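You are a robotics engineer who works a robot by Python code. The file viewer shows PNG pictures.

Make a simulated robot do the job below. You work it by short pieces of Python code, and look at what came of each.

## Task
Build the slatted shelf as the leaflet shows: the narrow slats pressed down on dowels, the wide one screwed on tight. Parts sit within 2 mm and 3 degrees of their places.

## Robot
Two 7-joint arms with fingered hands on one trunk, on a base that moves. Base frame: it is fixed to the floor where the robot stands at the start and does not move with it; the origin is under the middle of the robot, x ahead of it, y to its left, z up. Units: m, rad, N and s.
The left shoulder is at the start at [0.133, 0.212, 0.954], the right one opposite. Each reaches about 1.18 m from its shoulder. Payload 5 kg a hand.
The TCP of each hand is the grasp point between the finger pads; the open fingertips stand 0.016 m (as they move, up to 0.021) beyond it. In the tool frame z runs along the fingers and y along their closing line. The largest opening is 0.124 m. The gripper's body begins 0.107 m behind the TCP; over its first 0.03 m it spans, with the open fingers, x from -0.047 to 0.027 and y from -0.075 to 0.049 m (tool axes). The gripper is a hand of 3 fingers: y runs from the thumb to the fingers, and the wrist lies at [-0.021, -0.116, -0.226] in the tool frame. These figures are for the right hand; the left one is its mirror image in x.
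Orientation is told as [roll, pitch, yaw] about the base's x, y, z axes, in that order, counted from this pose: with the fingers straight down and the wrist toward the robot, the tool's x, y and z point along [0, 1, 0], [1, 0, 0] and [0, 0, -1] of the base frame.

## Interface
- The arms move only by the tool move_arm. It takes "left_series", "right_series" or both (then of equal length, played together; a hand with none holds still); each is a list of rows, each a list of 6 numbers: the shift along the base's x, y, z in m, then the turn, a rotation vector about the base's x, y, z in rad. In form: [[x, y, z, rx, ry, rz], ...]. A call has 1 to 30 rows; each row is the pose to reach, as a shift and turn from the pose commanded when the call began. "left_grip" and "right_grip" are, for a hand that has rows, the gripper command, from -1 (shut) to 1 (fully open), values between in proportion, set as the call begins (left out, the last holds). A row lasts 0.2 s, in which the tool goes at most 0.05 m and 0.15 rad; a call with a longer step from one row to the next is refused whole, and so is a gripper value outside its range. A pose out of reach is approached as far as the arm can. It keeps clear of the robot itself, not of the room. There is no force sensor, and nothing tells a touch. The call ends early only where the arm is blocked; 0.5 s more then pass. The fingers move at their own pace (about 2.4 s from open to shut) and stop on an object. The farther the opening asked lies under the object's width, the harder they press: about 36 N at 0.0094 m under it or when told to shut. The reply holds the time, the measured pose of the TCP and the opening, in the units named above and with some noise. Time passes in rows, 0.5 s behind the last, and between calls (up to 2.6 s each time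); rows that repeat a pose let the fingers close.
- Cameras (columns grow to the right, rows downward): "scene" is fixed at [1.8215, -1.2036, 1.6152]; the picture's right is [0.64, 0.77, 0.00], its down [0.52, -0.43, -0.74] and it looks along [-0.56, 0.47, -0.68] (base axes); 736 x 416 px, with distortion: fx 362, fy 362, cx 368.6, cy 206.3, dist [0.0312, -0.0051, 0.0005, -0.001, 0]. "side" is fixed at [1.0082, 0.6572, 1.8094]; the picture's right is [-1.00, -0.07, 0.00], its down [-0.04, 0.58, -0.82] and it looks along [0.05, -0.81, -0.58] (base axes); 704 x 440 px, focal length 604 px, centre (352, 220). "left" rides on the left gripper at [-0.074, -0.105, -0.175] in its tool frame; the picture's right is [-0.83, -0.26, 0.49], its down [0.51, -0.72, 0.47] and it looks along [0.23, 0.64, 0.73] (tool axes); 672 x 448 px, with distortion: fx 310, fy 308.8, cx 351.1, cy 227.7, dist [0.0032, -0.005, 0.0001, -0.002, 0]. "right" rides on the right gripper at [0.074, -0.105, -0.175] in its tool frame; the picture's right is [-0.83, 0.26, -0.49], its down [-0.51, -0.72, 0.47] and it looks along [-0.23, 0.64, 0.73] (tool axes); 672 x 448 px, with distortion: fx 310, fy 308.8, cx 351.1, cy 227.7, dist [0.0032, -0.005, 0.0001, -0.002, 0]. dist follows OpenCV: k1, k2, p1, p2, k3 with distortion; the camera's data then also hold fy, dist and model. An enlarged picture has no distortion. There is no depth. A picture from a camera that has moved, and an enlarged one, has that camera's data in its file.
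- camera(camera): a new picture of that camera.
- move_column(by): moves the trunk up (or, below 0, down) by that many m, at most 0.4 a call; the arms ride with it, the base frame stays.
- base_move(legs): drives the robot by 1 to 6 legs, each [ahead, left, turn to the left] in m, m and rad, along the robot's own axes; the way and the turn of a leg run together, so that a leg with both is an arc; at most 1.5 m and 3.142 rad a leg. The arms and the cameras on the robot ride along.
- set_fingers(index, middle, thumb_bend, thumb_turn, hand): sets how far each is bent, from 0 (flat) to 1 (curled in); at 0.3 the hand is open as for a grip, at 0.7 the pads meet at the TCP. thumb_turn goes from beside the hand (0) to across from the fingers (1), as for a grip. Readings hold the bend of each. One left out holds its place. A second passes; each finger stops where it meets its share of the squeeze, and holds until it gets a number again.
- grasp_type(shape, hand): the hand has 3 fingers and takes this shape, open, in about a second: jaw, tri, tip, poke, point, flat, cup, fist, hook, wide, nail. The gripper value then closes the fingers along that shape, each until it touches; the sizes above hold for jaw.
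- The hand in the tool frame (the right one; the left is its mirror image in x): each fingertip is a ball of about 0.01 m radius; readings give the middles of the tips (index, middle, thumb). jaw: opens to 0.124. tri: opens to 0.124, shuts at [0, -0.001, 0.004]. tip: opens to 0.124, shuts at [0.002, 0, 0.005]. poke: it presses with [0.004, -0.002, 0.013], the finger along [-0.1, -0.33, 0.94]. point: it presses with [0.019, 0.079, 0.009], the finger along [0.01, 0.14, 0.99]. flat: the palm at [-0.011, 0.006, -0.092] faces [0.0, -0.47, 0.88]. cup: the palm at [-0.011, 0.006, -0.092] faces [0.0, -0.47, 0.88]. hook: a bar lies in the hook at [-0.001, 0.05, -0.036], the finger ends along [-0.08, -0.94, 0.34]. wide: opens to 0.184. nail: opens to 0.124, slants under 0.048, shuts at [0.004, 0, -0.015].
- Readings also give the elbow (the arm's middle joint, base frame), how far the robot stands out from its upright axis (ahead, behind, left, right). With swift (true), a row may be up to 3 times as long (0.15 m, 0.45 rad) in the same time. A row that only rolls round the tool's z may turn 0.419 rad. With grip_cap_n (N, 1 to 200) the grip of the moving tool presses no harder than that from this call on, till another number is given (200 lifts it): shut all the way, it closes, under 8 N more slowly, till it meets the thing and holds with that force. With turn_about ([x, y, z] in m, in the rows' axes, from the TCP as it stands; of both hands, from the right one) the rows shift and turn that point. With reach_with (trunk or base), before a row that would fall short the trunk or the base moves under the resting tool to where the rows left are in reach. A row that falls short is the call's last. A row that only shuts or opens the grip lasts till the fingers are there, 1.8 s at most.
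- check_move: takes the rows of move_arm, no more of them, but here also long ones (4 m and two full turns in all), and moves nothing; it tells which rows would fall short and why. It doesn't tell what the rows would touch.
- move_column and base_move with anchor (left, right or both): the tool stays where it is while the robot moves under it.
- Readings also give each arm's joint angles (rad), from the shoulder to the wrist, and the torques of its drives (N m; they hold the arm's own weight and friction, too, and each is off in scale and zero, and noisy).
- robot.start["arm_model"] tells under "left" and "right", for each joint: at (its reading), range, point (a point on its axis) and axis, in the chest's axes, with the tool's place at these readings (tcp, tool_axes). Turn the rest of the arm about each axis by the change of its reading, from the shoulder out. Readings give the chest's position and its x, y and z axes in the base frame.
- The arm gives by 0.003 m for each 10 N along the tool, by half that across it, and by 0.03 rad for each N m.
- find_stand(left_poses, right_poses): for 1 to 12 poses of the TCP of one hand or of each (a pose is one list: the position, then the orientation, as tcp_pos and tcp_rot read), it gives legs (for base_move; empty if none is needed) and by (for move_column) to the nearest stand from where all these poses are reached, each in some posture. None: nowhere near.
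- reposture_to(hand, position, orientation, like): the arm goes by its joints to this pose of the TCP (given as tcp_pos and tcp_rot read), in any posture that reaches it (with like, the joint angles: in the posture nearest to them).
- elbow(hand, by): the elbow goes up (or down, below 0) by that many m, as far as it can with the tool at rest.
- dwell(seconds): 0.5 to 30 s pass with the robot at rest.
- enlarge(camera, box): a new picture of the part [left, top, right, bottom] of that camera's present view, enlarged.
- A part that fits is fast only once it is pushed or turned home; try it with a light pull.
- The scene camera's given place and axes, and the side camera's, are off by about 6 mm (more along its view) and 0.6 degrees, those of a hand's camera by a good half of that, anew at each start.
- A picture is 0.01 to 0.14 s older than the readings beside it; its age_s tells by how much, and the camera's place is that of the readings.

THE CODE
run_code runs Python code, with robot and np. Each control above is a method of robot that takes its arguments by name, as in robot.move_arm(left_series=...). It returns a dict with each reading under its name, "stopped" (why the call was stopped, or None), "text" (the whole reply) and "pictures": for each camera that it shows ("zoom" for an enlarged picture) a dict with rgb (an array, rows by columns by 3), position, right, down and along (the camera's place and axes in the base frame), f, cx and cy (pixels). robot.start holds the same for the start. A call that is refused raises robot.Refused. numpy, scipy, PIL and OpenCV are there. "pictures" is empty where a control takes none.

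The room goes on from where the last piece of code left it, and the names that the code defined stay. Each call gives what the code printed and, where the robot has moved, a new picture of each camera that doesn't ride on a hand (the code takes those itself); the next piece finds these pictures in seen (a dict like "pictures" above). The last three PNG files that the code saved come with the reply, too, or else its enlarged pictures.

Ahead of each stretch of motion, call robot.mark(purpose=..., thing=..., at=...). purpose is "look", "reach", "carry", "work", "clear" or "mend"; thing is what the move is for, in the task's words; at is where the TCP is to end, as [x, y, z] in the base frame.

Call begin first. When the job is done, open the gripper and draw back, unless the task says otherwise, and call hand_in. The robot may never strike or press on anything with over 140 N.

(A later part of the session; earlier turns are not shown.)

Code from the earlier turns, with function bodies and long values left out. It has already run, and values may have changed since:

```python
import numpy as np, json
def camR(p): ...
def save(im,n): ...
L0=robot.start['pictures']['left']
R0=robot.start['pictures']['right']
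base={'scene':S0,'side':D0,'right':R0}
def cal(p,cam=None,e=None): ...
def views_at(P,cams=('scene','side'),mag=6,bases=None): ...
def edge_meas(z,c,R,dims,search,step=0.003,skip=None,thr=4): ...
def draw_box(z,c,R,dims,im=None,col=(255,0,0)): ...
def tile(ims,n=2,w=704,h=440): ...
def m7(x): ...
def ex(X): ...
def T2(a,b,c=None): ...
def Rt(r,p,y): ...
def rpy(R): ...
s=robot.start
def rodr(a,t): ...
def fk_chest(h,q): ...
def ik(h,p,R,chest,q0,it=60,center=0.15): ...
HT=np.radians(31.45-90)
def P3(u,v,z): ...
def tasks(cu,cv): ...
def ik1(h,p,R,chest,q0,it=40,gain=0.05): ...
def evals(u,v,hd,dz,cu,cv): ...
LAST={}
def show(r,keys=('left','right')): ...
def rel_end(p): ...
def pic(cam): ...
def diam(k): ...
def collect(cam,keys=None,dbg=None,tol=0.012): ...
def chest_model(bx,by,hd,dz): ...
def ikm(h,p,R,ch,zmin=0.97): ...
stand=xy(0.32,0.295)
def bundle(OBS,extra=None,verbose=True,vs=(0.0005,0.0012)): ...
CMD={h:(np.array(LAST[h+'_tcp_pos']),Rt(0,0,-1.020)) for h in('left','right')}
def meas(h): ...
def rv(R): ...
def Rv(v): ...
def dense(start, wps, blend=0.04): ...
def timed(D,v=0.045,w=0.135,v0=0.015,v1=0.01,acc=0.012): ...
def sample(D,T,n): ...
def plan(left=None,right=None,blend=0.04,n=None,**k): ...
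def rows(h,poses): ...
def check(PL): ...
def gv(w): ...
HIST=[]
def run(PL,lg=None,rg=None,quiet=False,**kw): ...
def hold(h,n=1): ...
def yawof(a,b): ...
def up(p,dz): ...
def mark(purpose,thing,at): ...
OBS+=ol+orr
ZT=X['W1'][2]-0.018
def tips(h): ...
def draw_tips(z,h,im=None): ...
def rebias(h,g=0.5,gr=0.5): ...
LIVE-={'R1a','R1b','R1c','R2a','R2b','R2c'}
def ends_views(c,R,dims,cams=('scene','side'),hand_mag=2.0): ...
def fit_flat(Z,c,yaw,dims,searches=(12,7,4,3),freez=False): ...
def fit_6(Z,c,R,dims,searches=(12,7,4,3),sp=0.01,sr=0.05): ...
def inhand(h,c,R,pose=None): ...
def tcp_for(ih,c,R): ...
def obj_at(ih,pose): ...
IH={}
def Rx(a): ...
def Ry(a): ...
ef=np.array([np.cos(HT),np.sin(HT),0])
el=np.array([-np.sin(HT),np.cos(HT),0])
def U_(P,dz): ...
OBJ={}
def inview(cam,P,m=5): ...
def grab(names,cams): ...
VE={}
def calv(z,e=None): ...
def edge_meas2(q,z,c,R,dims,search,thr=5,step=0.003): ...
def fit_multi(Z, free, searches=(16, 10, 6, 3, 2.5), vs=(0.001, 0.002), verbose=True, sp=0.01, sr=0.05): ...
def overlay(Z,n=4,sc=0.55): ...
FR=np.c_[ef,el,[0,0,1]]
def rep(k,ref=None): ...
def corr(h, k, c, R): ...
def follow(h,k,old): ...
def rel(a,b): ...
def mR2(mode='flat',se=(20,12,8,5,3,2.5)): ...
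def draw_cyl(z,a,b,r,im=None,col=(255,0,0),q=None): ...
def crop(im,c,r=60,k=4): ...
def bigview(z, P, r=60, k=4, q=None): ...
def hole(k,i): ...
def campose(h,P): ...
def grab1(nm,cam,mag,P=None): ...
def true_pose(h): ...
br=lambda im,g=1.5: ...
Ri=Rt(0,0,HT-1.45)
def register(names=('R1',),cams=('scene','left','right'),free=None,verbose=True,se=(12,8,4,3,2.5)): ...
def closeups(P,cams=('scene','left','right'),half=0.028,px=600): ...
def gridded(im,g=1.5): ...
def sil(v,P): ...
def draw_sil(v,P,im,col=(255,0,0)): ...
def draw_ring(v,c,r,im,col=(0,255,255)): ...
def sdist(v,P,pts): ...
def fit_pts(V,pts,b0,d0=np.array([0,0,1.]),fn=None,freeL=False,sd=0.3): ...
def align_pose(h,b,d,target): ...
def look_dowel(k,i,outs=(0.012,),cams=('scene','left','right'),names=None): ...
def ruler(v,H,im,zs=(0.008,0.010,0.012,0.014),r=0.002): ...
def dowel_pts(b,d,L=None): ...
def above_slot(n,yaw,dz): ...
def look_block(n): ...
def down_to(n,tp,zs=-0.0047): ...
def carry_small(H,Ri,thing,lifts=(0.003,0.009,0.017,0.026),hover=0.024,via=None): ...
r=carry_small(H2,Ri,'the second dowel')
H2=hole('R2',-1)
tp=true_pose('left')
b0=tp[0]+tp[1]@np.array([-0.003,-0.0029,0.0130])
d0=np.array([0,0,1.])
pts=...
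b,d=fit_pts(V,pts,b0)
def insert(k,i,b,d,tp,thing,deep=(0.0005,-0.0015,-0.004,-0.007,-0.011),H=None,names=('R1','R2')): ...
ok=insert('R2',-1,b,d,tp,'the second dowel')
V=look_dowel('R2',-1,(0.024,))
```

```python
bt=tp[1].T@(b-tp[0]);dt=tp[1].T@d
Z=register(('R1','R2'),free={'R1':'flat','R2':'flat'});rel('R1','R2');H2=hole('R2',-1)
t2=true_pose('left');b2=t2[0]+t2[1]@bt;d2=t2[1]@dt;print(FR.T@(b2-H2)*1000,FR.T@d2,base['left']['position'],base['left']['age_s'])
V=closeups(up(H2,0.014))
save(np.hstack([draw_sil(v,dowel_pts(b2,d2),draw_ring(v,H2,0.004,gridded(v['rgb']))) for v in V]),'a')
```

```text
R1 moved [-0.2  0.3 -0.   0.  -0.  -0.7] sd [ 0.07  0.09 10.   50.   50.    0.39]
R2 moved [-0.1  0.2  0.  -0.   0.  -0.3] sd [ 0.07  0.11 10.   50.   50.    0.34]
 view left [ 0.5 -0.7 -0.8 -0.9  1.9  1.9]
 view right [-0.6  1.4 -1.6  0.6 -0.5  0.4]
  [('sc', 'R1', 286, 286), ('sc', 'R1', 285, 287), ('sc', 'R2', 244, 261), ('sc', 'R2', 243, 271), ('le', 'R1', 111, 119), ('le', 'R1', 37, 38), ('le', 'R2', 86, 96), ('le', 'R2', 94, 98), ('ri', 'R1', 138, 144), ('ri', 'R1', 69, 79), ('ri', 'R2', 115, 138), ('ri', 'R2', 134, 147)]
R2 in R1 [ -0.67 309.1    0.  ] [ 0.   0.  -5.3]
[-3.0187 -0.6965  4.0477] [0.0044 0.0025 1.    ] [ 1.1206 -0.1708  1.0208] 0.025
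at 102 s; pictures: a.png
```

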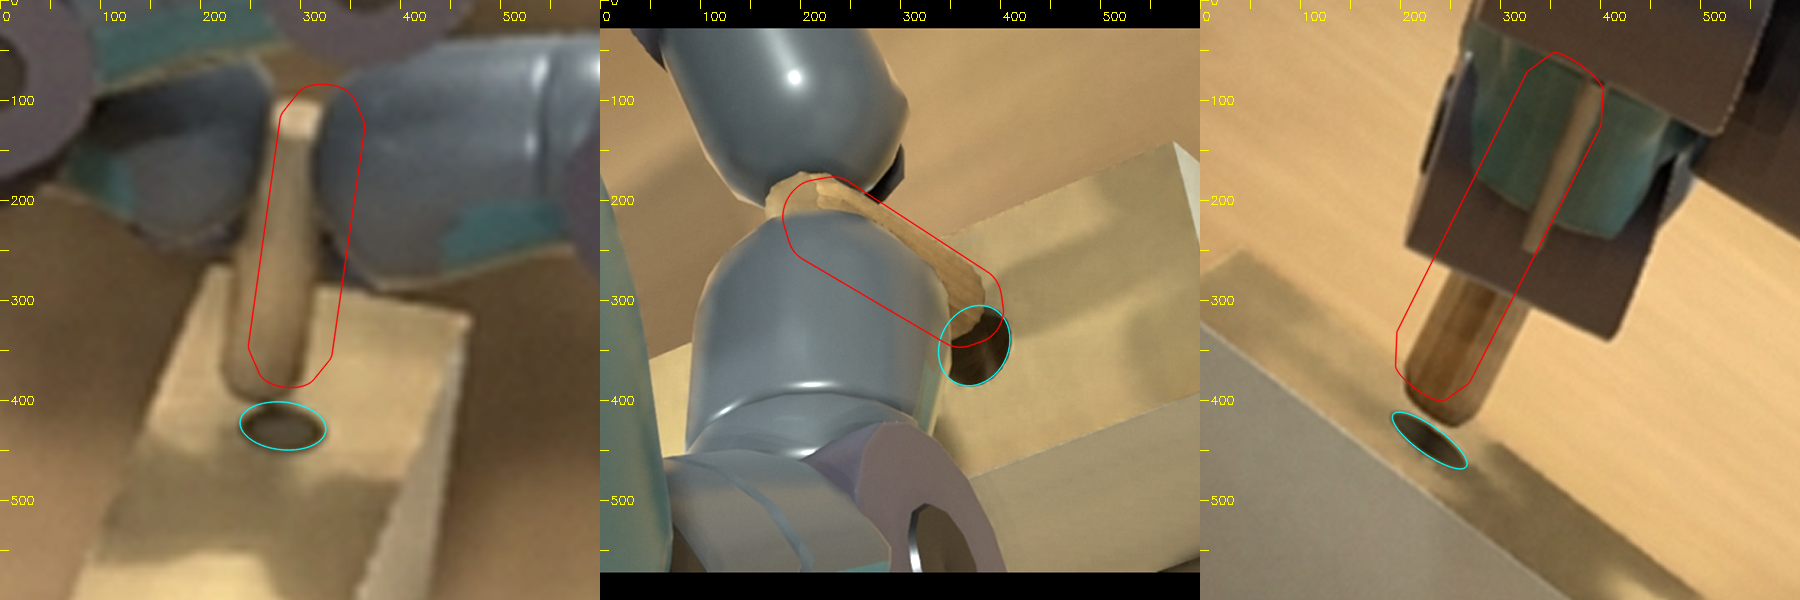

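```python
HE={'left':[],'right':[]}
def he_add(h,p,pos,rot):
    R=Rt(*rot);HE[h].append(np.r_[R.T@(p['position']-np.array(pos)),rv(R.T@camR(p).T)])
vw={o['view']:o['p'] for o in OBS if o['view']}
he_add('left',L0,s['left_tcp_pos'],s['left_tcp_rot']);he_add('right',R0,s['right_tcp_pos'],s['right_tcp_rot'])
he_add('left',vw['left1'],[0.8098,-0.6441,1.0466],[-0.001,0.0,-1.007]);he_add('left',vw['left3'],[1.0011,-0.6296,1.0471],[0.002,-0.001,-1.02])
he_add('right',vw['right4'],[0.341,-0.7992,1.0349],[0.001,0.001,-1.02])
for h,v in(('left','left5'),('right','right6')): he_add(h,vw[v],HIST[0][0][h+'_tcp_pos'],HIST[0][0][h+'_tcp_rot'])
for h in HE: he_add(h,base[h],LAST[h+'_tcp_pos'],LAST[h+'_tcp_rot']);print(np.array(HE[h]))
_seen=set()
def pic(cam):
    p=robot.camera(camera=cam)['pictures'][cam];p['cam']=cam
    key=(cam,LAST['clock'])
    if cam in HE and key not in _seen: _seen.add(key);he_add(cam,p,LAST[cam+'_tcp_pos'],LAST[cam+'_tcp_rot'])
    return p
pts={'scene':[(236,250),(229,300),(221,360),(315,250),(310,300),(305,362),(262,402),(232,390),(292,394),(298,98)],
'left':[(166,207),(180,184),(208,172),(236,181),(290,215),(355,258),(382,280),(385,305),(373,328),(355,338)],
'right':[(250,270),(226,318),(203,368),(208,398),(232,420),(256,427),(283,410),(303,365),(330,310)]}
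b,d=fit_pts(V,pts,b2);print('tip-hole',FR.T@(b-H2)*1000,'dir',FR.T@d)
save(np.hstack([draw_sil(v,dowel_pts(b,d),draw_ring(v,H2,0.004,gridded(v['rgb']))) for v in V]),'a')
```

```text
[[-0.073  -0.1056 -0.1748 -0.5551 -0.8504 -2.5161]
 [-0.073  -0.1045 -0.1754 -0.5565 -0.8539 -2.5158]
 [-0.0747 -0.1038 -0.1741 -0.5536 -0.853  -2.5171]
 [-0.0746 -0.1049 -0.1754 -0.5547 -0.8508 -2.5141]
 [-0.0725 -0.1038 -0.1737 -0.5545 -0.8496 -2.5147]]
[[ 0.0726 -0.1049 -0.1762 -0.5567  0.8499  2.5156]
 [ 0.0729 -0.1048 -0.1765 -0.5559  0.855   2.5148]
 [ 0.0738 -0.1053 -0.1748 -0.5555  0.8503  2.516 ]
 [ 0.0727 -0.1041 -0.1758 -0.5566  0.8537  2.5153]]
rms px 2.2 sd [0.1  0.08 0.09 6.5  7.06] []
tip-hole [-0.8586 -2.7086  3.1392] dir [0.0024 0.0093 1.    ]
at 102 s; pictures: a.png
```

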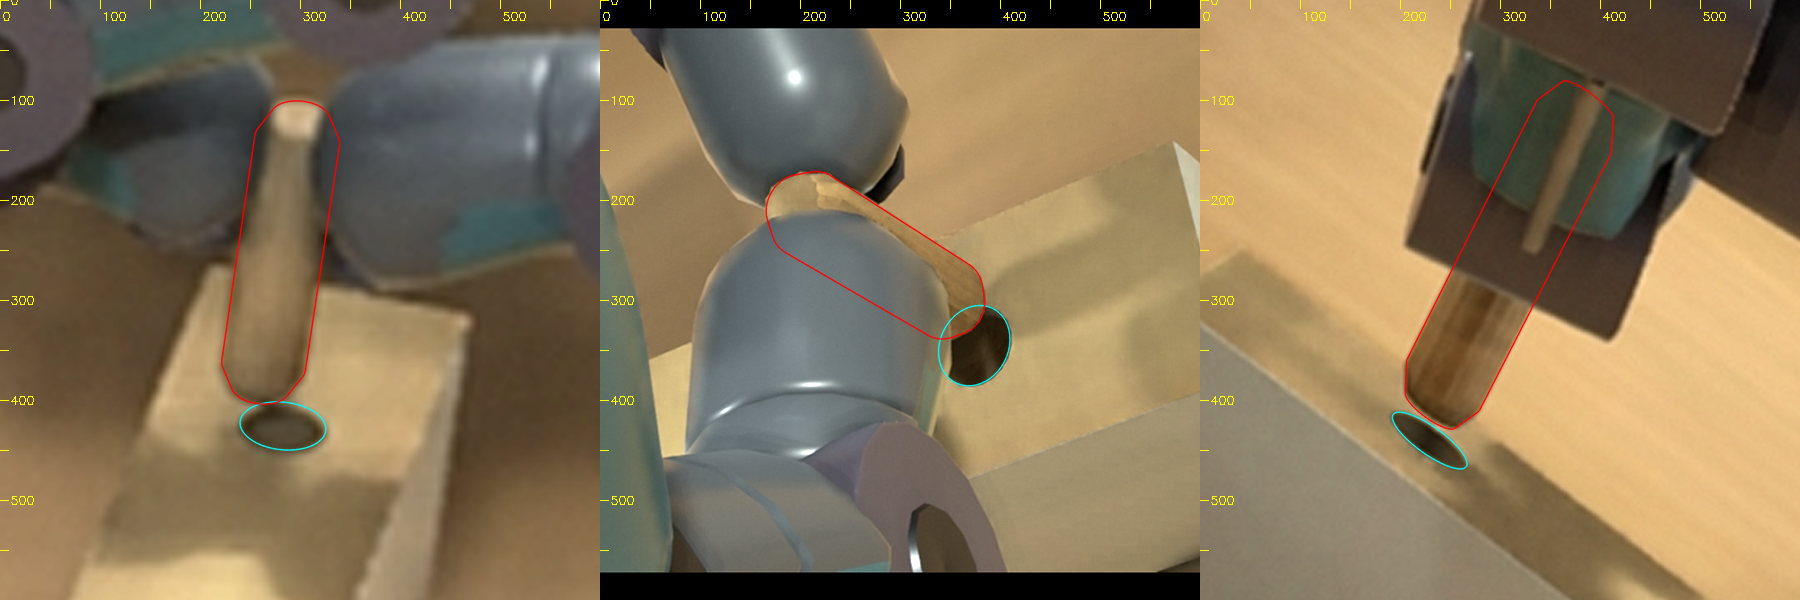

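```python
HEF={h:np.mean(HE[h],0) for h in HE}
HEF['left'][:3]=[-0.0738,-0.1047,-0.1748];HEF['right'][:3]=[0.0736,-0.1048,-0.1754]
def true_pose(h):
    q=cal(base[h],h,VE.get(h,np.zeros(6)));e=HEF[h];R=camR(q).T@Rv(e[3:]).T
    return q['position']-R@e[:3],R
tp=true_pose('left');bt=tp[1].T@(b-tp[0]);dt=tp[1].T@d;print(bt,dt)
def tip_err(H,bt,names=('R1','R2'),h='left'):
    register(names,verbose=False);t2=true_pose(h);e=t2[0]+t2[1]@bt-H;print('tip-hole',(FR.T@e*1000).round(2));return e
e=b-H2
mark('work','the second dowel',up(CMD['left'][0],-0.014))
run({'left':[(CMD['left'][0]-np.r_[e[:2],0.0008],CMD['left'][1])]})
e=tip_err(H2,bt)
if np.hypot(*e[:2])<0.0015:
    P=(CMD['left'][0]-np.r_[0.8*e[:2],e[2]],CMD['left'][1])
    run({'left':[U_(P,s_) for s_ in(0.001,-0.001,-0.004,-0.007,-0.011)]})
V=look_dowel('R2',-1,(0.024,))
```

```text
[-0.0051 -0.0002  0.011 ] [ 0.027   0.0039 -0.9996]
t 102.7 rows 1 chest [0.6908, -0.0639, 1.2613]
  left [ 1.0875 -0.2975  0.8508] err mm [ 0.3 -0.1  2.4] mrad [1.9 3.3 4. ] w 0.0029 q [1.634, 1.351, -1.613, 2.29, 1.607, -0.74, -0.682] elb [1.3386, 0.1633, 1.2]
tip-hole [ 0.35 -0.07  2.28]
t 104.0 rows 5 chest [0.6904, -0.0639, 1.2608]
  left [ 1.0867 -0.2969  0.8397] err mm [-0.4  0.2  4.6] mrad [-1.4  5.8  5. ] w 0.0043 q [1.663, 1.344, -1.667, 2.283, 1.599, -0.714, -0.686] elb [1.338, 0.1561, 1.1971]
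R2 in R1 [ -1.17 308.64   0.  ] [ 0.   0.  -0.2]
tcp vs cmd [-0.5  0.2  4. ] tcp over hole [4.6 0.4 3.6]
at 104 s; pictures: scene, side, a.png
```

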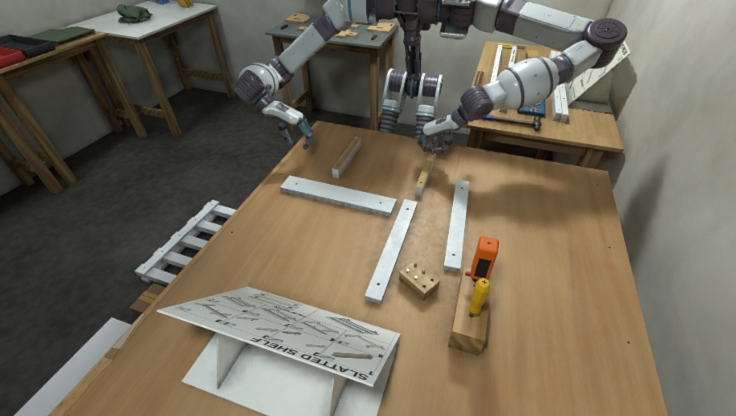

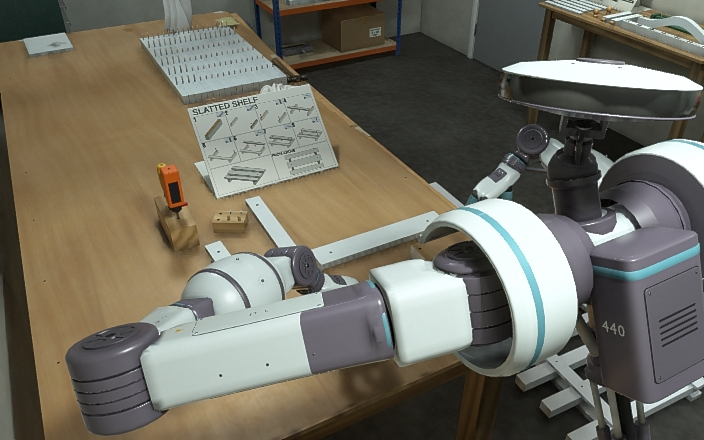

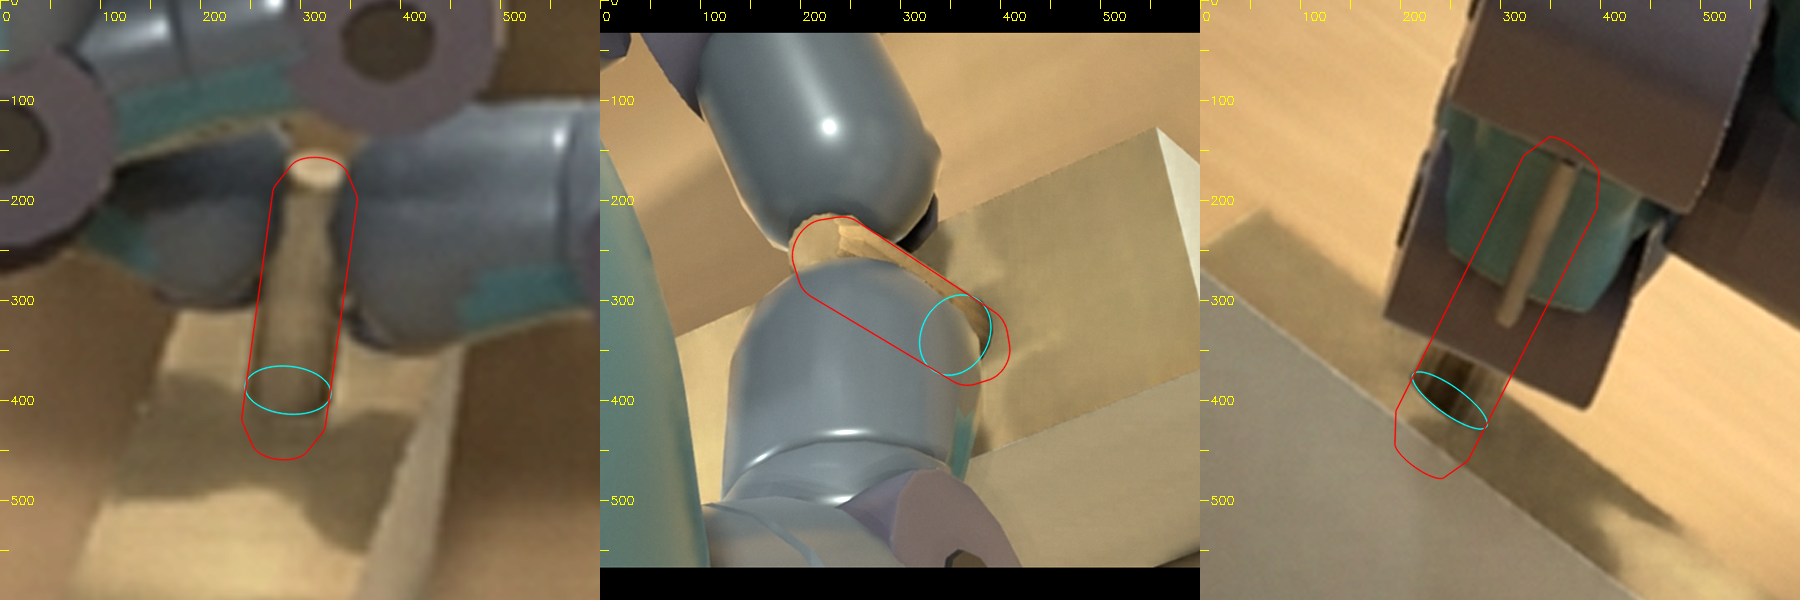

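```python
def press_home(k,i,thing,out=0.024,lag=0.023):
    H=hole(k,i);tp=true_pose('left');P=CMD['left'];off=np.array([0,0,0.0012])
    Rr=P[1];c=H-Rr@np.array([-0.004,-0.002,0]);c[:2]+=(P[0]-tp[0])[:2]
    at=lambda z:(np.r_[c[:2],H[2]+z]-off,Rr)
    mark('work',thing,up(H,0.001))
    z0=P[0][2]-H[2]+off[2]
    run({'left':[U_(P,0.001),U_(P,0.003),U_(P,0.012),at(out-0.002),at(out+0.001)]},lg=gv(0.015))
    zs=[out+0.001,out]+list(np.linspace(out-0.005,0.001-lag,8))
    return run({'left':[at(z) for z in zs]},lg=-1,grip_cap_n=36)
r=press_home('R2',-1,'the second dowel');print(r['left_fingertips'],r['left_joint torques'])
V=look_dowel('R2',-1,(0.010,))
```

```text
t 105.5 rows 5 chest [0.69, -0.0648, 1.2611]
  left [ 1.0855 -0.298   0.8601] err mm [ 0.2 -0.2  0.7] mrad [0.9 1.3 3. ] w 0.014 q [1.682, 1.356, -1.639, 2.306, 1.618, -0.747, -0.667] elb [1.3409, 0.1622, 1.204]
t 108.2 rows 10 chest [0.6867, -0.0616, 1.2602]
  left [ 1.0857 -0.2987  0.8355] err mm [ 0.4 -0.9 23.1] mrad [-3.8  4.   3. ] w 0.0028 q [1.632, 1.335, -1.644, 2.272, 1.595, -0.71, -0.691] elb [1.3405, 0.1557, 1.1918]
[[-0.0071, 0.0047, -0.0176], [0.0123, -0.0029, -0.0709], [-0.0018, -0.009, -0.0191]] [-0.44, 4.08, -7.38, -2.24, -1.83, -1.99, -0.24]
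R2 in R1 [ -1.31 308.67   0.  ] [ 0.   0.  -3.5]
tcp vs cmd [ 0.4  0.2 23. ] tcp over hole [ 4.9 -1.1 -0.2]
at 108 s; pictures: scene, side, a.png
```

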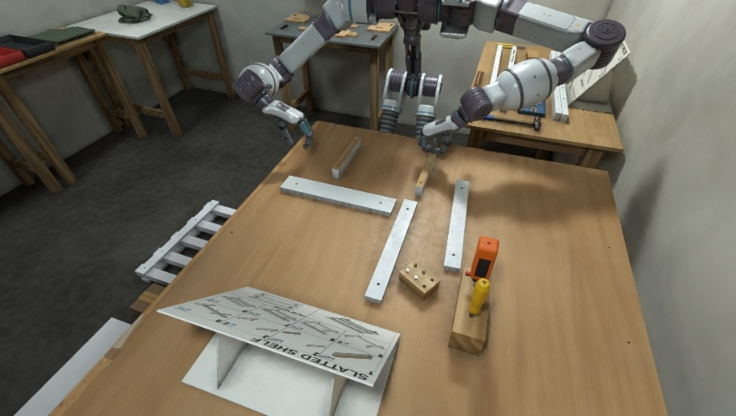

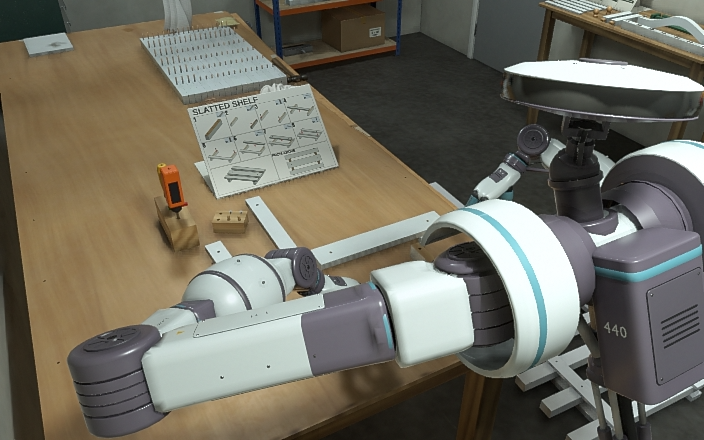

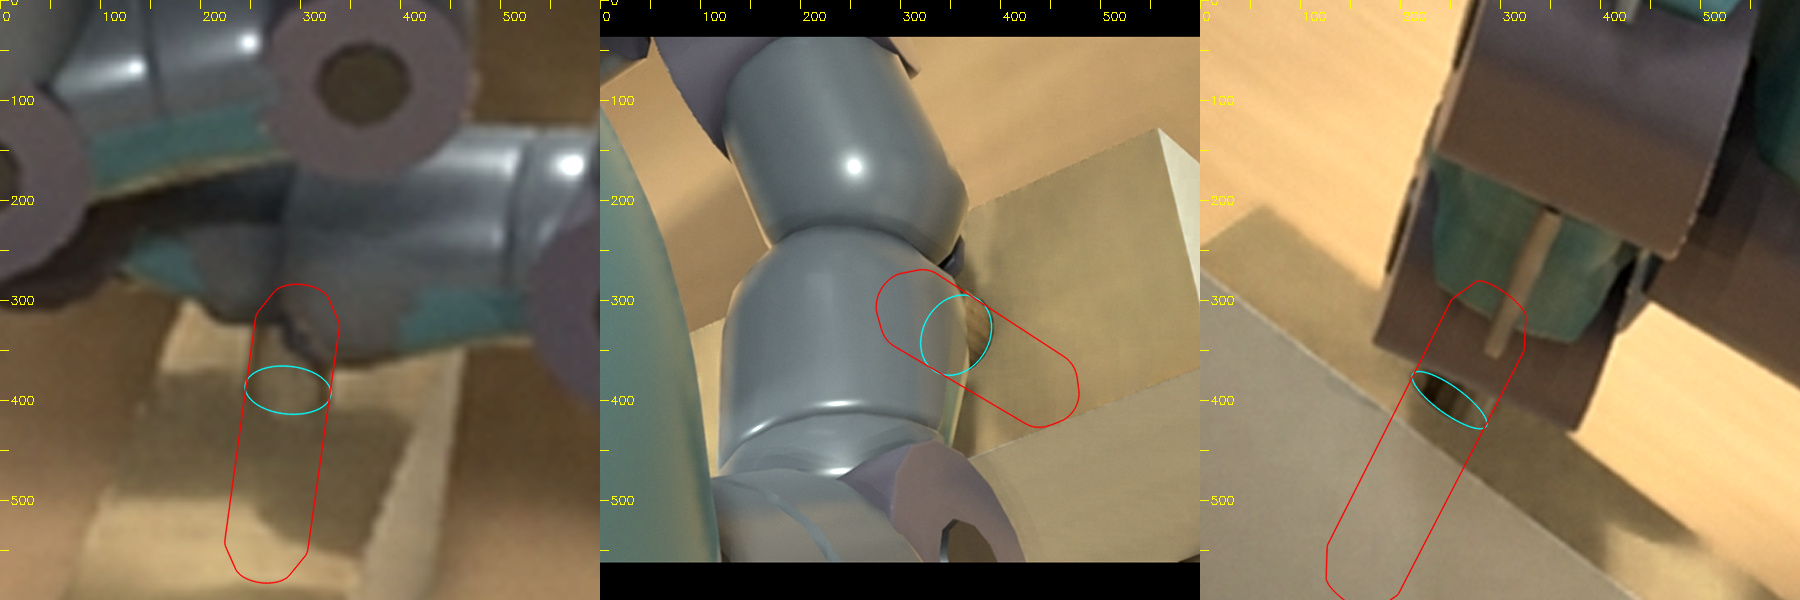

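```python
P=CMD['left'];H2=hole('R2',-1);F2=hole('R2',1)
Rn=Rt(0,0,HT-np.pi/2)
nud=(up(F2,-0.016)-0.002*ef+0.0125*el,Rn)   # opening 0.06: finger pads about 5 mm from the rail's right face
mark('reach','the second rail',nud[0])
first=[U_(P,s_) for s_ in(0.01,0.02,0.03)];CMD['left']=first[-1]
PL=plan(left=[U_(P,0.065),U_(nud,0.07)],blend=0.02);CMD['left']=P;PL['left']=first+PL['left']
r=run(PL)
r=robot.grasp_type(shape='jaw',hand='left');show(r,('left',))
Z=register(('R1','R2'),free={'R1':'flat','R2':'flat'});rel('R1','R2')
V=closeups(up(hole('R2',-1),0.006),half=0.016)
save(np.hstack([ruler(v,hole('R2',-1),draw_ring(v,hole('R2',-1),0.004,gridded(v['rgb']))) for v in V]),'a')
```

```text
t 110.7 rows 10 chest [0.6896, -0.0636, 1.2627]
  left [ 1.1857 -0.4401  0.8889] err mm [ 0.1 -0.7 -0.7] mrad [0.3 1.4 4.7] w 0.0 q [1.744, 1.087, -1.513, 1.848, 1.93, -1.011, -0.997] elb [1.3561, 0.0371, 1.185]
t 112.0 stopped None
  left [1.1858, -0.44, 0.8886] [-0.001, 0.001, -2.588] w 0.1173 q [1.744, 1.087, -1.513, 1.848, 1.929, -1.009, -0.995] elb [1.3561, 0.0371, 1.185]
R1 moved [ 0.2 -0.3  0.   0.   0.   0.3] sd [ 0.07  0.09 10.   50.   50.    0.38]
R2 moved [ 0.3  0.   0.   0.  -0.   0.3] sd [ 0.07  0.11 10.   50.   50.    0.31]
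 view left [-0.8  0.4 -0.6  0.9  1.5 -1.5]
 view right [ 1.3  0.6 -2.2 -1.2 -0.  -0.5]
  [('sc', 'R1', 287, 288), ('sc', 'R1', 287, 288), ('sc', 'R2', 264, 270), ('sc', 'R2', 271, 279), ('le', 'R1', 102, 106), ('le', 'R1', 115, 120), ('le', 'R2', 154, 178), ('le', 'R2', 115, 146), ('ri', 'R1', 135, 145), ('ri', 'R1', 66, 81), ('ri', 'R2', 127, 130), ('ri', 'R2', 158, 158)]
R2 in R1 [ -1.43 308.98   0.  ] [ 0.   0.  -3.5]
at 125 s; pictures: scene, side, a.png
```

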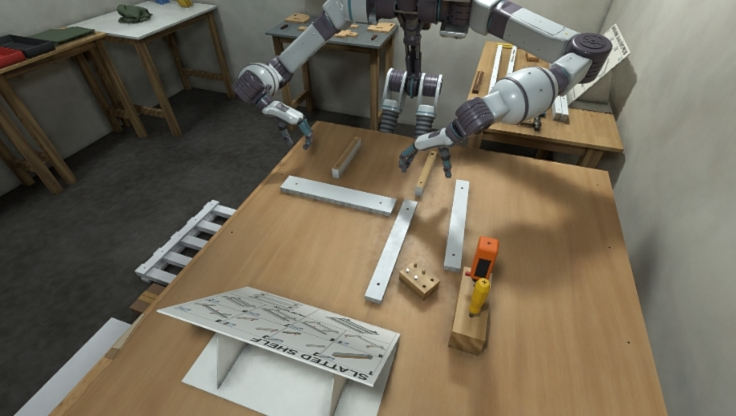

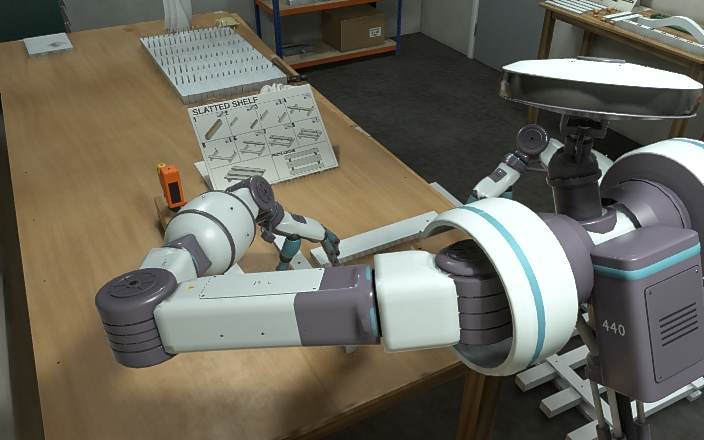

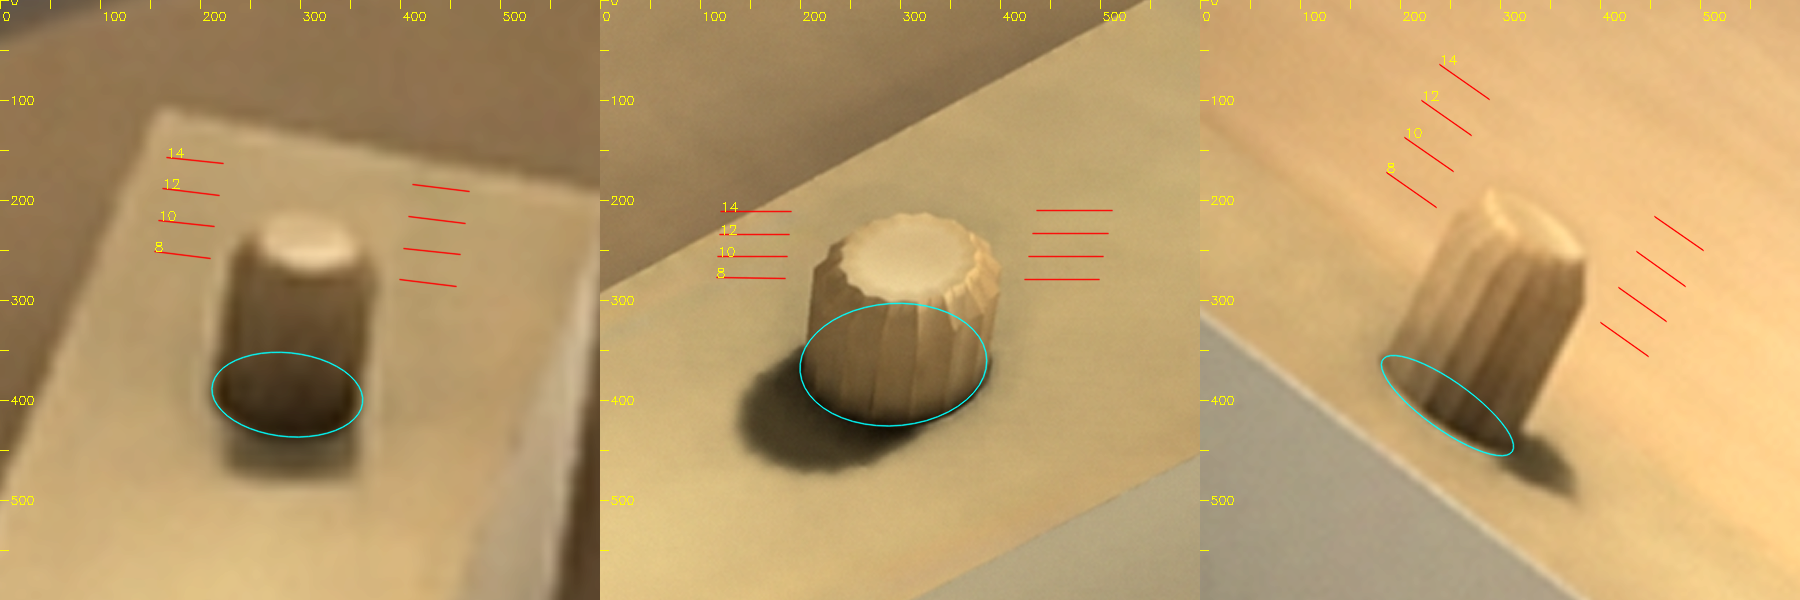

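```python
def spac():
    print('near %.2f far %.2f'%tuple(1000*np.linalg.norm(hole('R1',i)-hole('R2',i)) for i in(-1,1)));return np.linalg.norm(hole('R1',1)-hole('R2',1))
F2=hole('R2',1);nud=(up(F2,-0.016)-0.002*ef+0.0125*el,Rn)
mark('work','the second rail',nud[0]+0.006*el)
PL=plan(left=[nud],n=6);PL['left']+=[(nud[0]+0.002*el,Rn),(nud[0]+0.004*el,Rn)]
r=run(PL,lg=gv(0.06));print(r['left_fingertips'])
Z=register(('R1','R2'),free={'R1':'flat','R2':'flat'},verbose=False);rel('R1','R2');spac()
tp=true_pose('left');o=OBJ['R2'];print([(o['R'].T@(tp[0]+tp[1]@np.array(t)-o['c'])*1000).round(1) for t in r['left_fingertips']])
save(tile([br(z['rgb']) for z in views_at(F2,('scene','right'))]),'a')
```

```text
t 127.8 rows 8 chest [0.6903, -0.0642, 1.263]
  left [ 1.1885 -0.4366  0.8191] err mm [-0.9  0.6 -0.5] mrad [0.3 1.4 4.7] w 0.0587 q [1.67, 1.059, -1.564, 1.785, 1.915, -0.927, -1.077] elb [1.3497, 0.0313, 1.164]
[[-0.0081, 0.0389, 0.0044], [0.0151, 0.0391, 0.0049], [-0.0011, -0.0405, 0.0034]]
R2 in R1 [ -1.42 309.89   0.  ] [0.  0.  4.6]
near 309.47 far 310.31
[array([ 80.4, -23.3,  -0. ]), array([103.6, -23.4,  -0.5]), array([86.8, 56.1,  0.8])]
at 128 s; pictures: scene, side, a.png
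```

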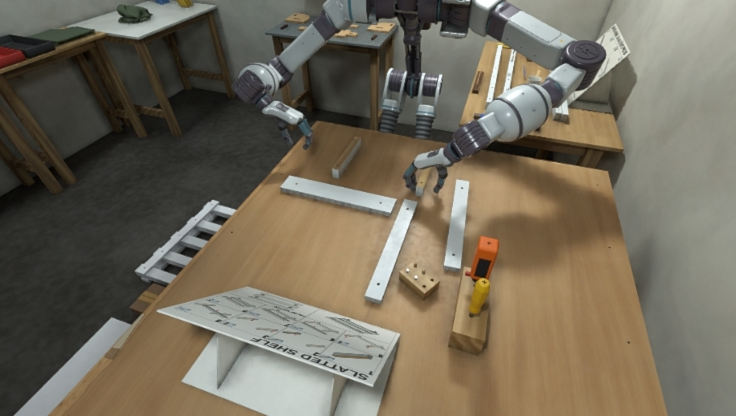

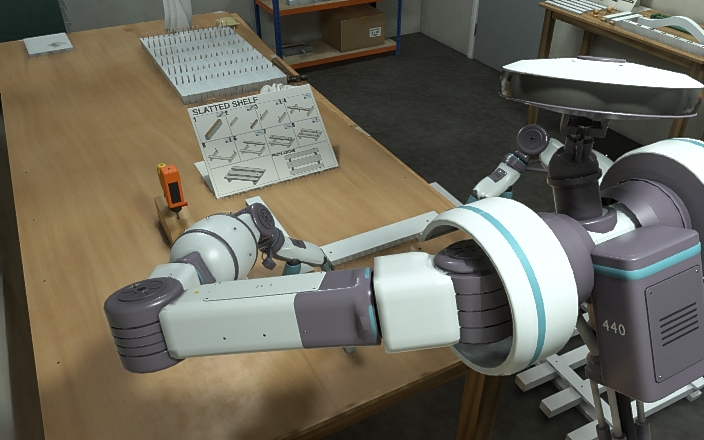

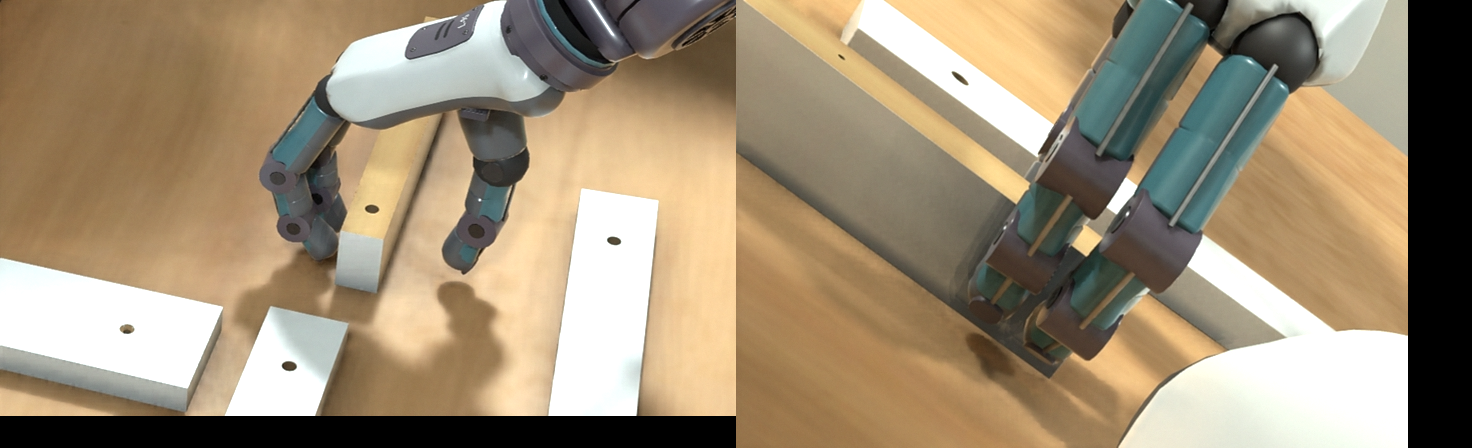

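```python
STAND=np.r_[stand,0]
def RP(f,l,z): return STAND+f*ef+l*el+[0,0,z]
def RR(x,y): x=np.array(x,float);y=np.array(y,float);return FR@np.c_[x,y,np.cross(x,y)]
def pick_pose(k,off=0.065):
    o=OBJ[k];ax=o['R'][:,0]*np.sign(o['R'][:,0]@ef);yaw=np.arctan2(ax[1],ax[0])-np.pi/2
    return np.r_[(o['c']-off*ax)[:2],ZT+0.0172],Rt(0,0,yaw)
gA=pick_pose('A')
HC=RP(0.64,0.07,1.16)   # slat centre at the hand-over
RLh=RR([0,0,-1],[1,0,0]);RRh=RR([0,0,1],[1,0,0])
HL=(HC-RLh@np.array([0.065,0,0.008]),RLh);HR=(HC-RRh@np.array([0,0,0.004]),RRh);HRpre=(HR[0]-0.07*RRh[:,2],RRh)
P=CMD['left']
PL=plan(left=[(P[0]-0.005*el+[0,0,0.01],P[1]),(P[0]-0.005*el+[0,0,0.055],P[1]),U_(gA,0.065),U_(gA,0.025)],blend=0.025);check(PL)
sv=dict(CMD)
ch=(np.array(LAST['chest position']),np.array(LAST['chest axes']).T)
def simpath(h,poses,q=None):
    q=np.array(LAST[h+'_joint angles']) if q is None else q;o=[]
    for p,R in poses:
        q,e,m,pts=ik1(h,p,R,ch,q,it=12,gain=0.03);o.append((round(e,3),round(m,2),round(pts[3][2],2)))
    return q,o
wl=[gA,U_(gA,0.10),(HL[0]+0.12*el+[0,0,-0.03],Rv(0.6*rv(RLh@gA[1].T))@gA[1]),HL]
wr=[(CMD['right'][0]+[0,0,0.15],CMD['right'][1]),(HRpre[0]-0.06*el,RRh),HRpre,HR]
PLx=plan(left=wl,right=wr,blend=0.05);check(PLx)
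for h in PLx: q,o=simpath(h,PLx[h][::2]);print(h,q,o)
```

```text
7 rows: every row is in reach
left fingertips at the last pose, as now bent (base frame): [[1.285, -0.428, 0.833], [1.298, -0.446, 0.833], [1.354, -0.388, 0.835]]
23 rows: every row is in reach
left fingertips at the last pose, as now bent (base frame): [[1.079, -0.563, 1.233], [1.079, -0.563, 1.21], [1.039, -0.495, 1.225]]
right fingertips at the last pose, as now bent (base frame): [[1.075, -0.561, 1.168], [1.074, -0.56, 1.144], [1.036, -0.502, 1.16]]
left [ 1.9802  1.2364 -1.6482  2.2362  2.2262  0.1127  0.8351] [(np.float64(0.0), np.float64(0.76), np.float64(1.16)), (np.float64(0.0), np.float64(0.87), np.float64(1.16)), (np.float64(0.0), np.float64(0.84), np.float64(1.18)), (np.float64(0.0), np.float64(0.74), np.float64(1.19)), (np.float64(0.0), np.float64(0.6), np.float64(1.19)), (np.float64(0.0), np.float64(0.49), np.float64(1.19)), (np.float64(0.0), np.float64(0.4), np.float64(1.19)), (np.float64(0.0), np.float64(0.35), np.float64(1.19)), (np.float64(0.0), np.float64(0.34), np.float64(1.18)), (np.float64(0.0), np.float64(0.41), np.float64(1.17)), (np.float64(0.0), np.float64(0.33), np.float64(1.19)), (np.float64(0.0), np.float64(0.28), np.float64(1.24))]
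right [ 0.8836  0.4904 -0.4632  2.2255  0.8842 -0.6869  1.5269] [(np.float64(0.0), np.float64(0.47), np.float64(0.96)), (np.float64(0.0), np.float64(0.43), np.float64(0.99)), (np.float64(0.0), np.float64(0.43), np.float64(1.01)), (np.float64(0.0), np.float64(0.52), np.float64(1.0)), (np.float64(0.0), np.float64(0.62), np.float64(0.99)), (np.float64(0.0), np.float64(0.61), np.float64(0.97)), (np.float64(0.0), np.float64(0.56), np.float64(0.95)), (np.float64(0.0), np.float64(0.49), np.float64(0.93)), (np.float64(0.0), np.float64(0.4), np.float64(0.93)), (np.float64(0.0), np.float64(0.3), np.float64(0.93)), (np.float64(0.0), np.float64(0.28), np.float64(0.9)), (np.float64(0.0), np.float64(0.29), np.float64(0.88))]
at 128 s; pictures: scene, side
```

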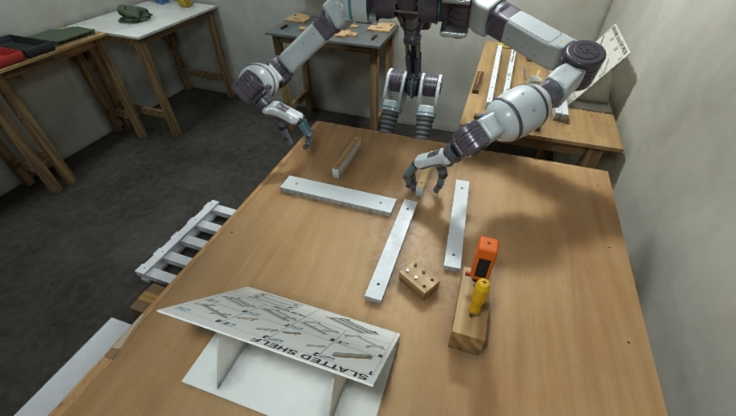

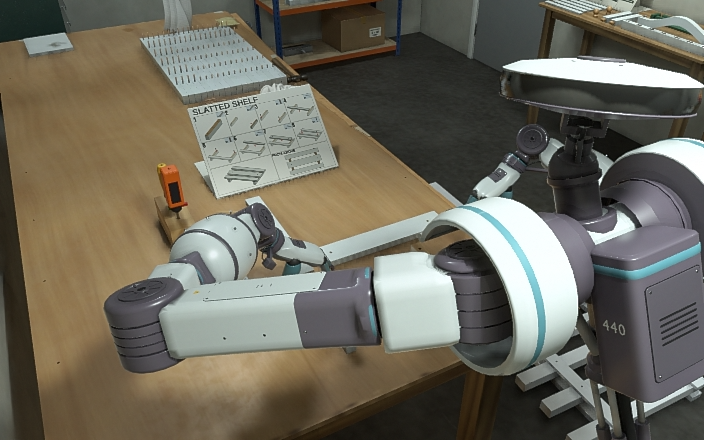

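```python
mark('reach','the first narrow slat',gA[0])
r=run(PL,lg=gv(0.066),grip_cap_n=200)
def at_pick(k,h='left'):
    Z=grab([k],['scene',h]);fit_multi(Z,{k:'flat'},searches=(12,8,4,3));tp=true_pose(h);o=OBJ[k]
    print('tcp vs cmd',((tp[0]-CMD[h][0])*1000).round(1),(rv(tp[1]@CMD[h][1].T)*1000).round(1),'obj in tool',(tp[1].T@(o['c']-tp[0])*1000).round(1));return tp,Z
tp,Z=at_pick('A')
gA=pick_pose('A');P=(gA[0]-(tp[0]-CMD['left'][0])*[0.6,0.6,0.6],gA[1])
r=run(plan(left=[P],v0=0.01,v1=0.003,acc=0.005))
tp,Z=at_pick('A');print(r['left_fingertips'])
save(tile([base['left']['rgb']]+[br(z['rgb'],1.2) for z in views_at(CMD['left'][0],('scene','right','side'))]),'a')
```

```text
t 129.6 rows 7 chest [0.6897, -0.0654, 1.261]
  left [ 1.3219 -0.4129  0.8387] err mm [ 0.3 -0.9  0.9] mrad [ 4.2 -0.7 -3.8] w 0.0649 q [1.681, 1.126, -1.503, 1.571, 2.058, -1.07, -1.292] elb [1.3526, 0.0584, 1.1721]
A moved [-0.1  0.2 -0.  -0.  -0.   0.5] sd [ 0.09  0.13 10.   50.   50.    0.31]
 view left [ 0.  -0.3 -1.2  0.8  0.1 -0.5]
  [('sc', 'A', 146, 149), ('sc', 'A', 151, 155), ('le', 'A', 164, 165), ('le', 'A', 135, 135)]
tcp vs cmd [ 1.3 -0.4  0.3] [ 3.2 -2.3 -1.7] obj in tool [63.8  0.8 33.5]
t 130.5 rows 3 chest [0.6895, -0.0644, 1.2649]
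  left [ 1.3209 -0.4107  0.8126] err mm [0.2 0.9 0. ] mrad [ 4.2 -0.7 -2.3] w 0.0649 q [1.641, 1.112, -1.511, 1.548, 2.056, -1.038, -1.321] elb [1.3513, 0.055, 1.1697]
A moved [-0.1  0.1 -0.   0.   0.   0.1] sd [ 0.1   0.13 10.   50.   50.    0.34]
 view left [ 0.5 -1.4 -1.2  2.  -1.   1.8]
  [('sc', 'A', 123, 125), ('sc', 'A', 146, 154), ('le', 'A', 162, 162), ('le', 'A', 122, 128)]
tcp vs cmd [1.1 1.7 1.5] [ 3.5 -2.7 -2. ] obj in tool [66.3  1.3  9.5]
[[-0.0078, 0.0432, 0.0054], [0.0153, 0.043, 0.0053], [-0.0003, -0.044, 0.003]]
at 131 s; pictures: scene, side, a.png
```

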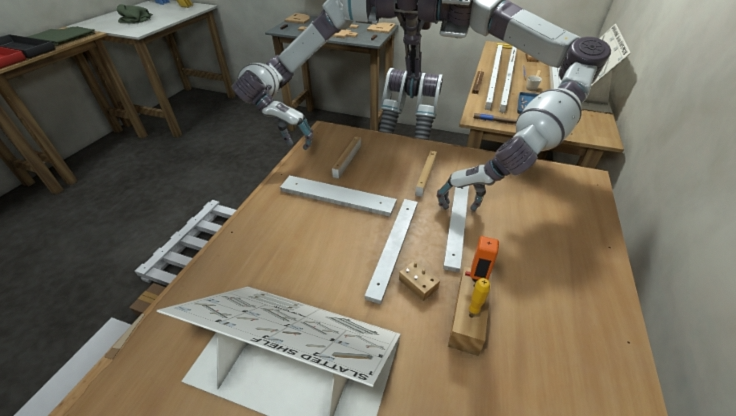

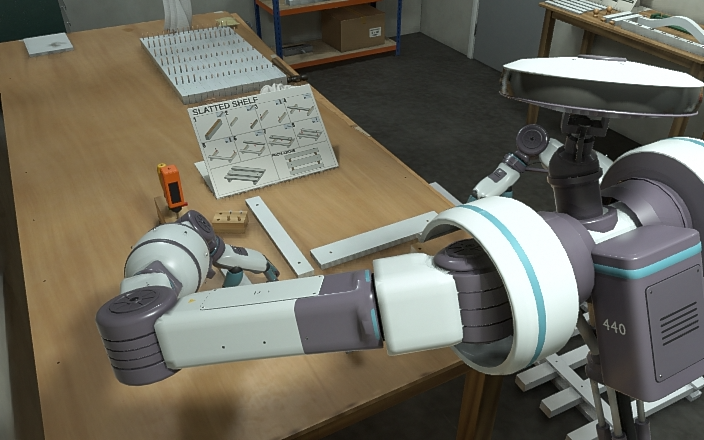

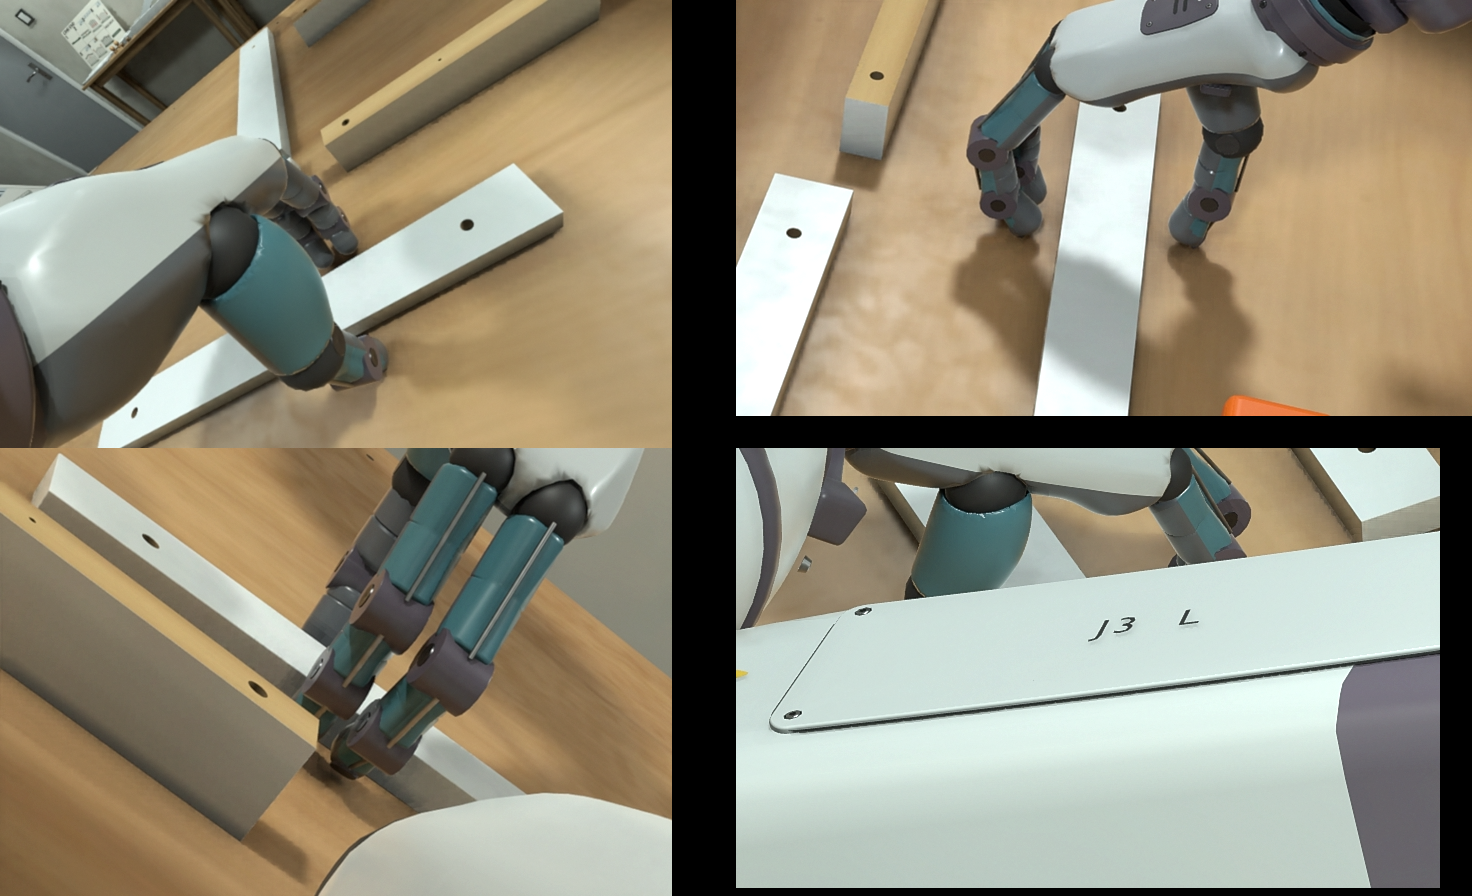

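```python
P=U_(CMD['left'],-0.002)
r=run({'left':[P,P,P,P,P]},lg=-1);print(r['left_fingertips'],r['left_bend'])
mark('carry','the first narrow slat',HL[0])
r=run({'left':[U_(P,s_) for s_ in(0.005,0.015,0.03,0.045)]});print(r['left_fingertips'],r['left_bend'])
LIVE-={'A1','A2'}
OBJ['A']['c']=up(OBJ['A']['c'],0.043)
Z=grab(['A'],['scene','left'])+grab(['R2'],['left']);fit_multi(Z,{'A':'6'},searches=(30,20,12,8,4,3));tp=true_pose('left')
IH['left']=inhand('left',OBJ['A']['c'],OBJ['A']['R'],tp);print(IH['left'])
save(overlay(Z,3,0.7),'a')
```

```text
t 132.0 rows 5 chest [0.6894, -0.0644, 1.2648]
  left [ 1.321  -0.4104  0.8099] err mm [ 0.3  1.2 -0.7] mrad [ 2.5 -1.9 -2.3] w 0.0429 q [1.637, 1.11, -1.511, 1.546, 2.054, -1.037, -1.323] elb [1.3499, 0.0535, 1.1674]
[[-0.0081, 0.028, 0.0046], [0.015, 0.029, 0.005], [-0.0006, -0.0342, 0.0031]] [0.58, 0.58, 0.54, 1.0]
t 133.2 rows 4 chest [0.6894, -0.0643, 1.2648]
  left [ 1.3216 -0.4088  0.8567] err mm [0.9 2.8 1.1] mrad [ 5.  -0.1 -2.3] w 0.0358 q [1.676, 1.136, -1.475, 1.587, 2.047, -1.094, -1.267] elb [1.3537, 0.0622, 1.1834]
[[-0.0096, 0.027, 0.0034], [0.0156, 0.0278, 0.0045], [0.0001, -0.0321, 0.0029]] [0.59, 0.58, 0.57, 1.0]
A moved [ 1.4  1.9 -2.9 60.1 41.  -1.8] sd [0.07 0.08 0.16 1.54 1.76 0.3 ]
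 view left [ 0.7  0.  -0.7 -0.4  1.7 -0.5]
  [('sc', 'A', 110, 119), ('sc', 'A', 147, 155), ('le', 'A', 149, 158), ('le', 'A', 141, 141), ('le', 'R2', 127, 141), ('le', 'R2', 126, 139)]
(array([ 0.066 , -0.0009,  0.0119]), array([[ 0.9974,  0.0001,  0.0716],
       [ 0.0001, -1.    , -0.001 ],
       [ 0.0716,  0.001 , -0.9974]]))
at 133 s; pictures: scene, side, a.png
```

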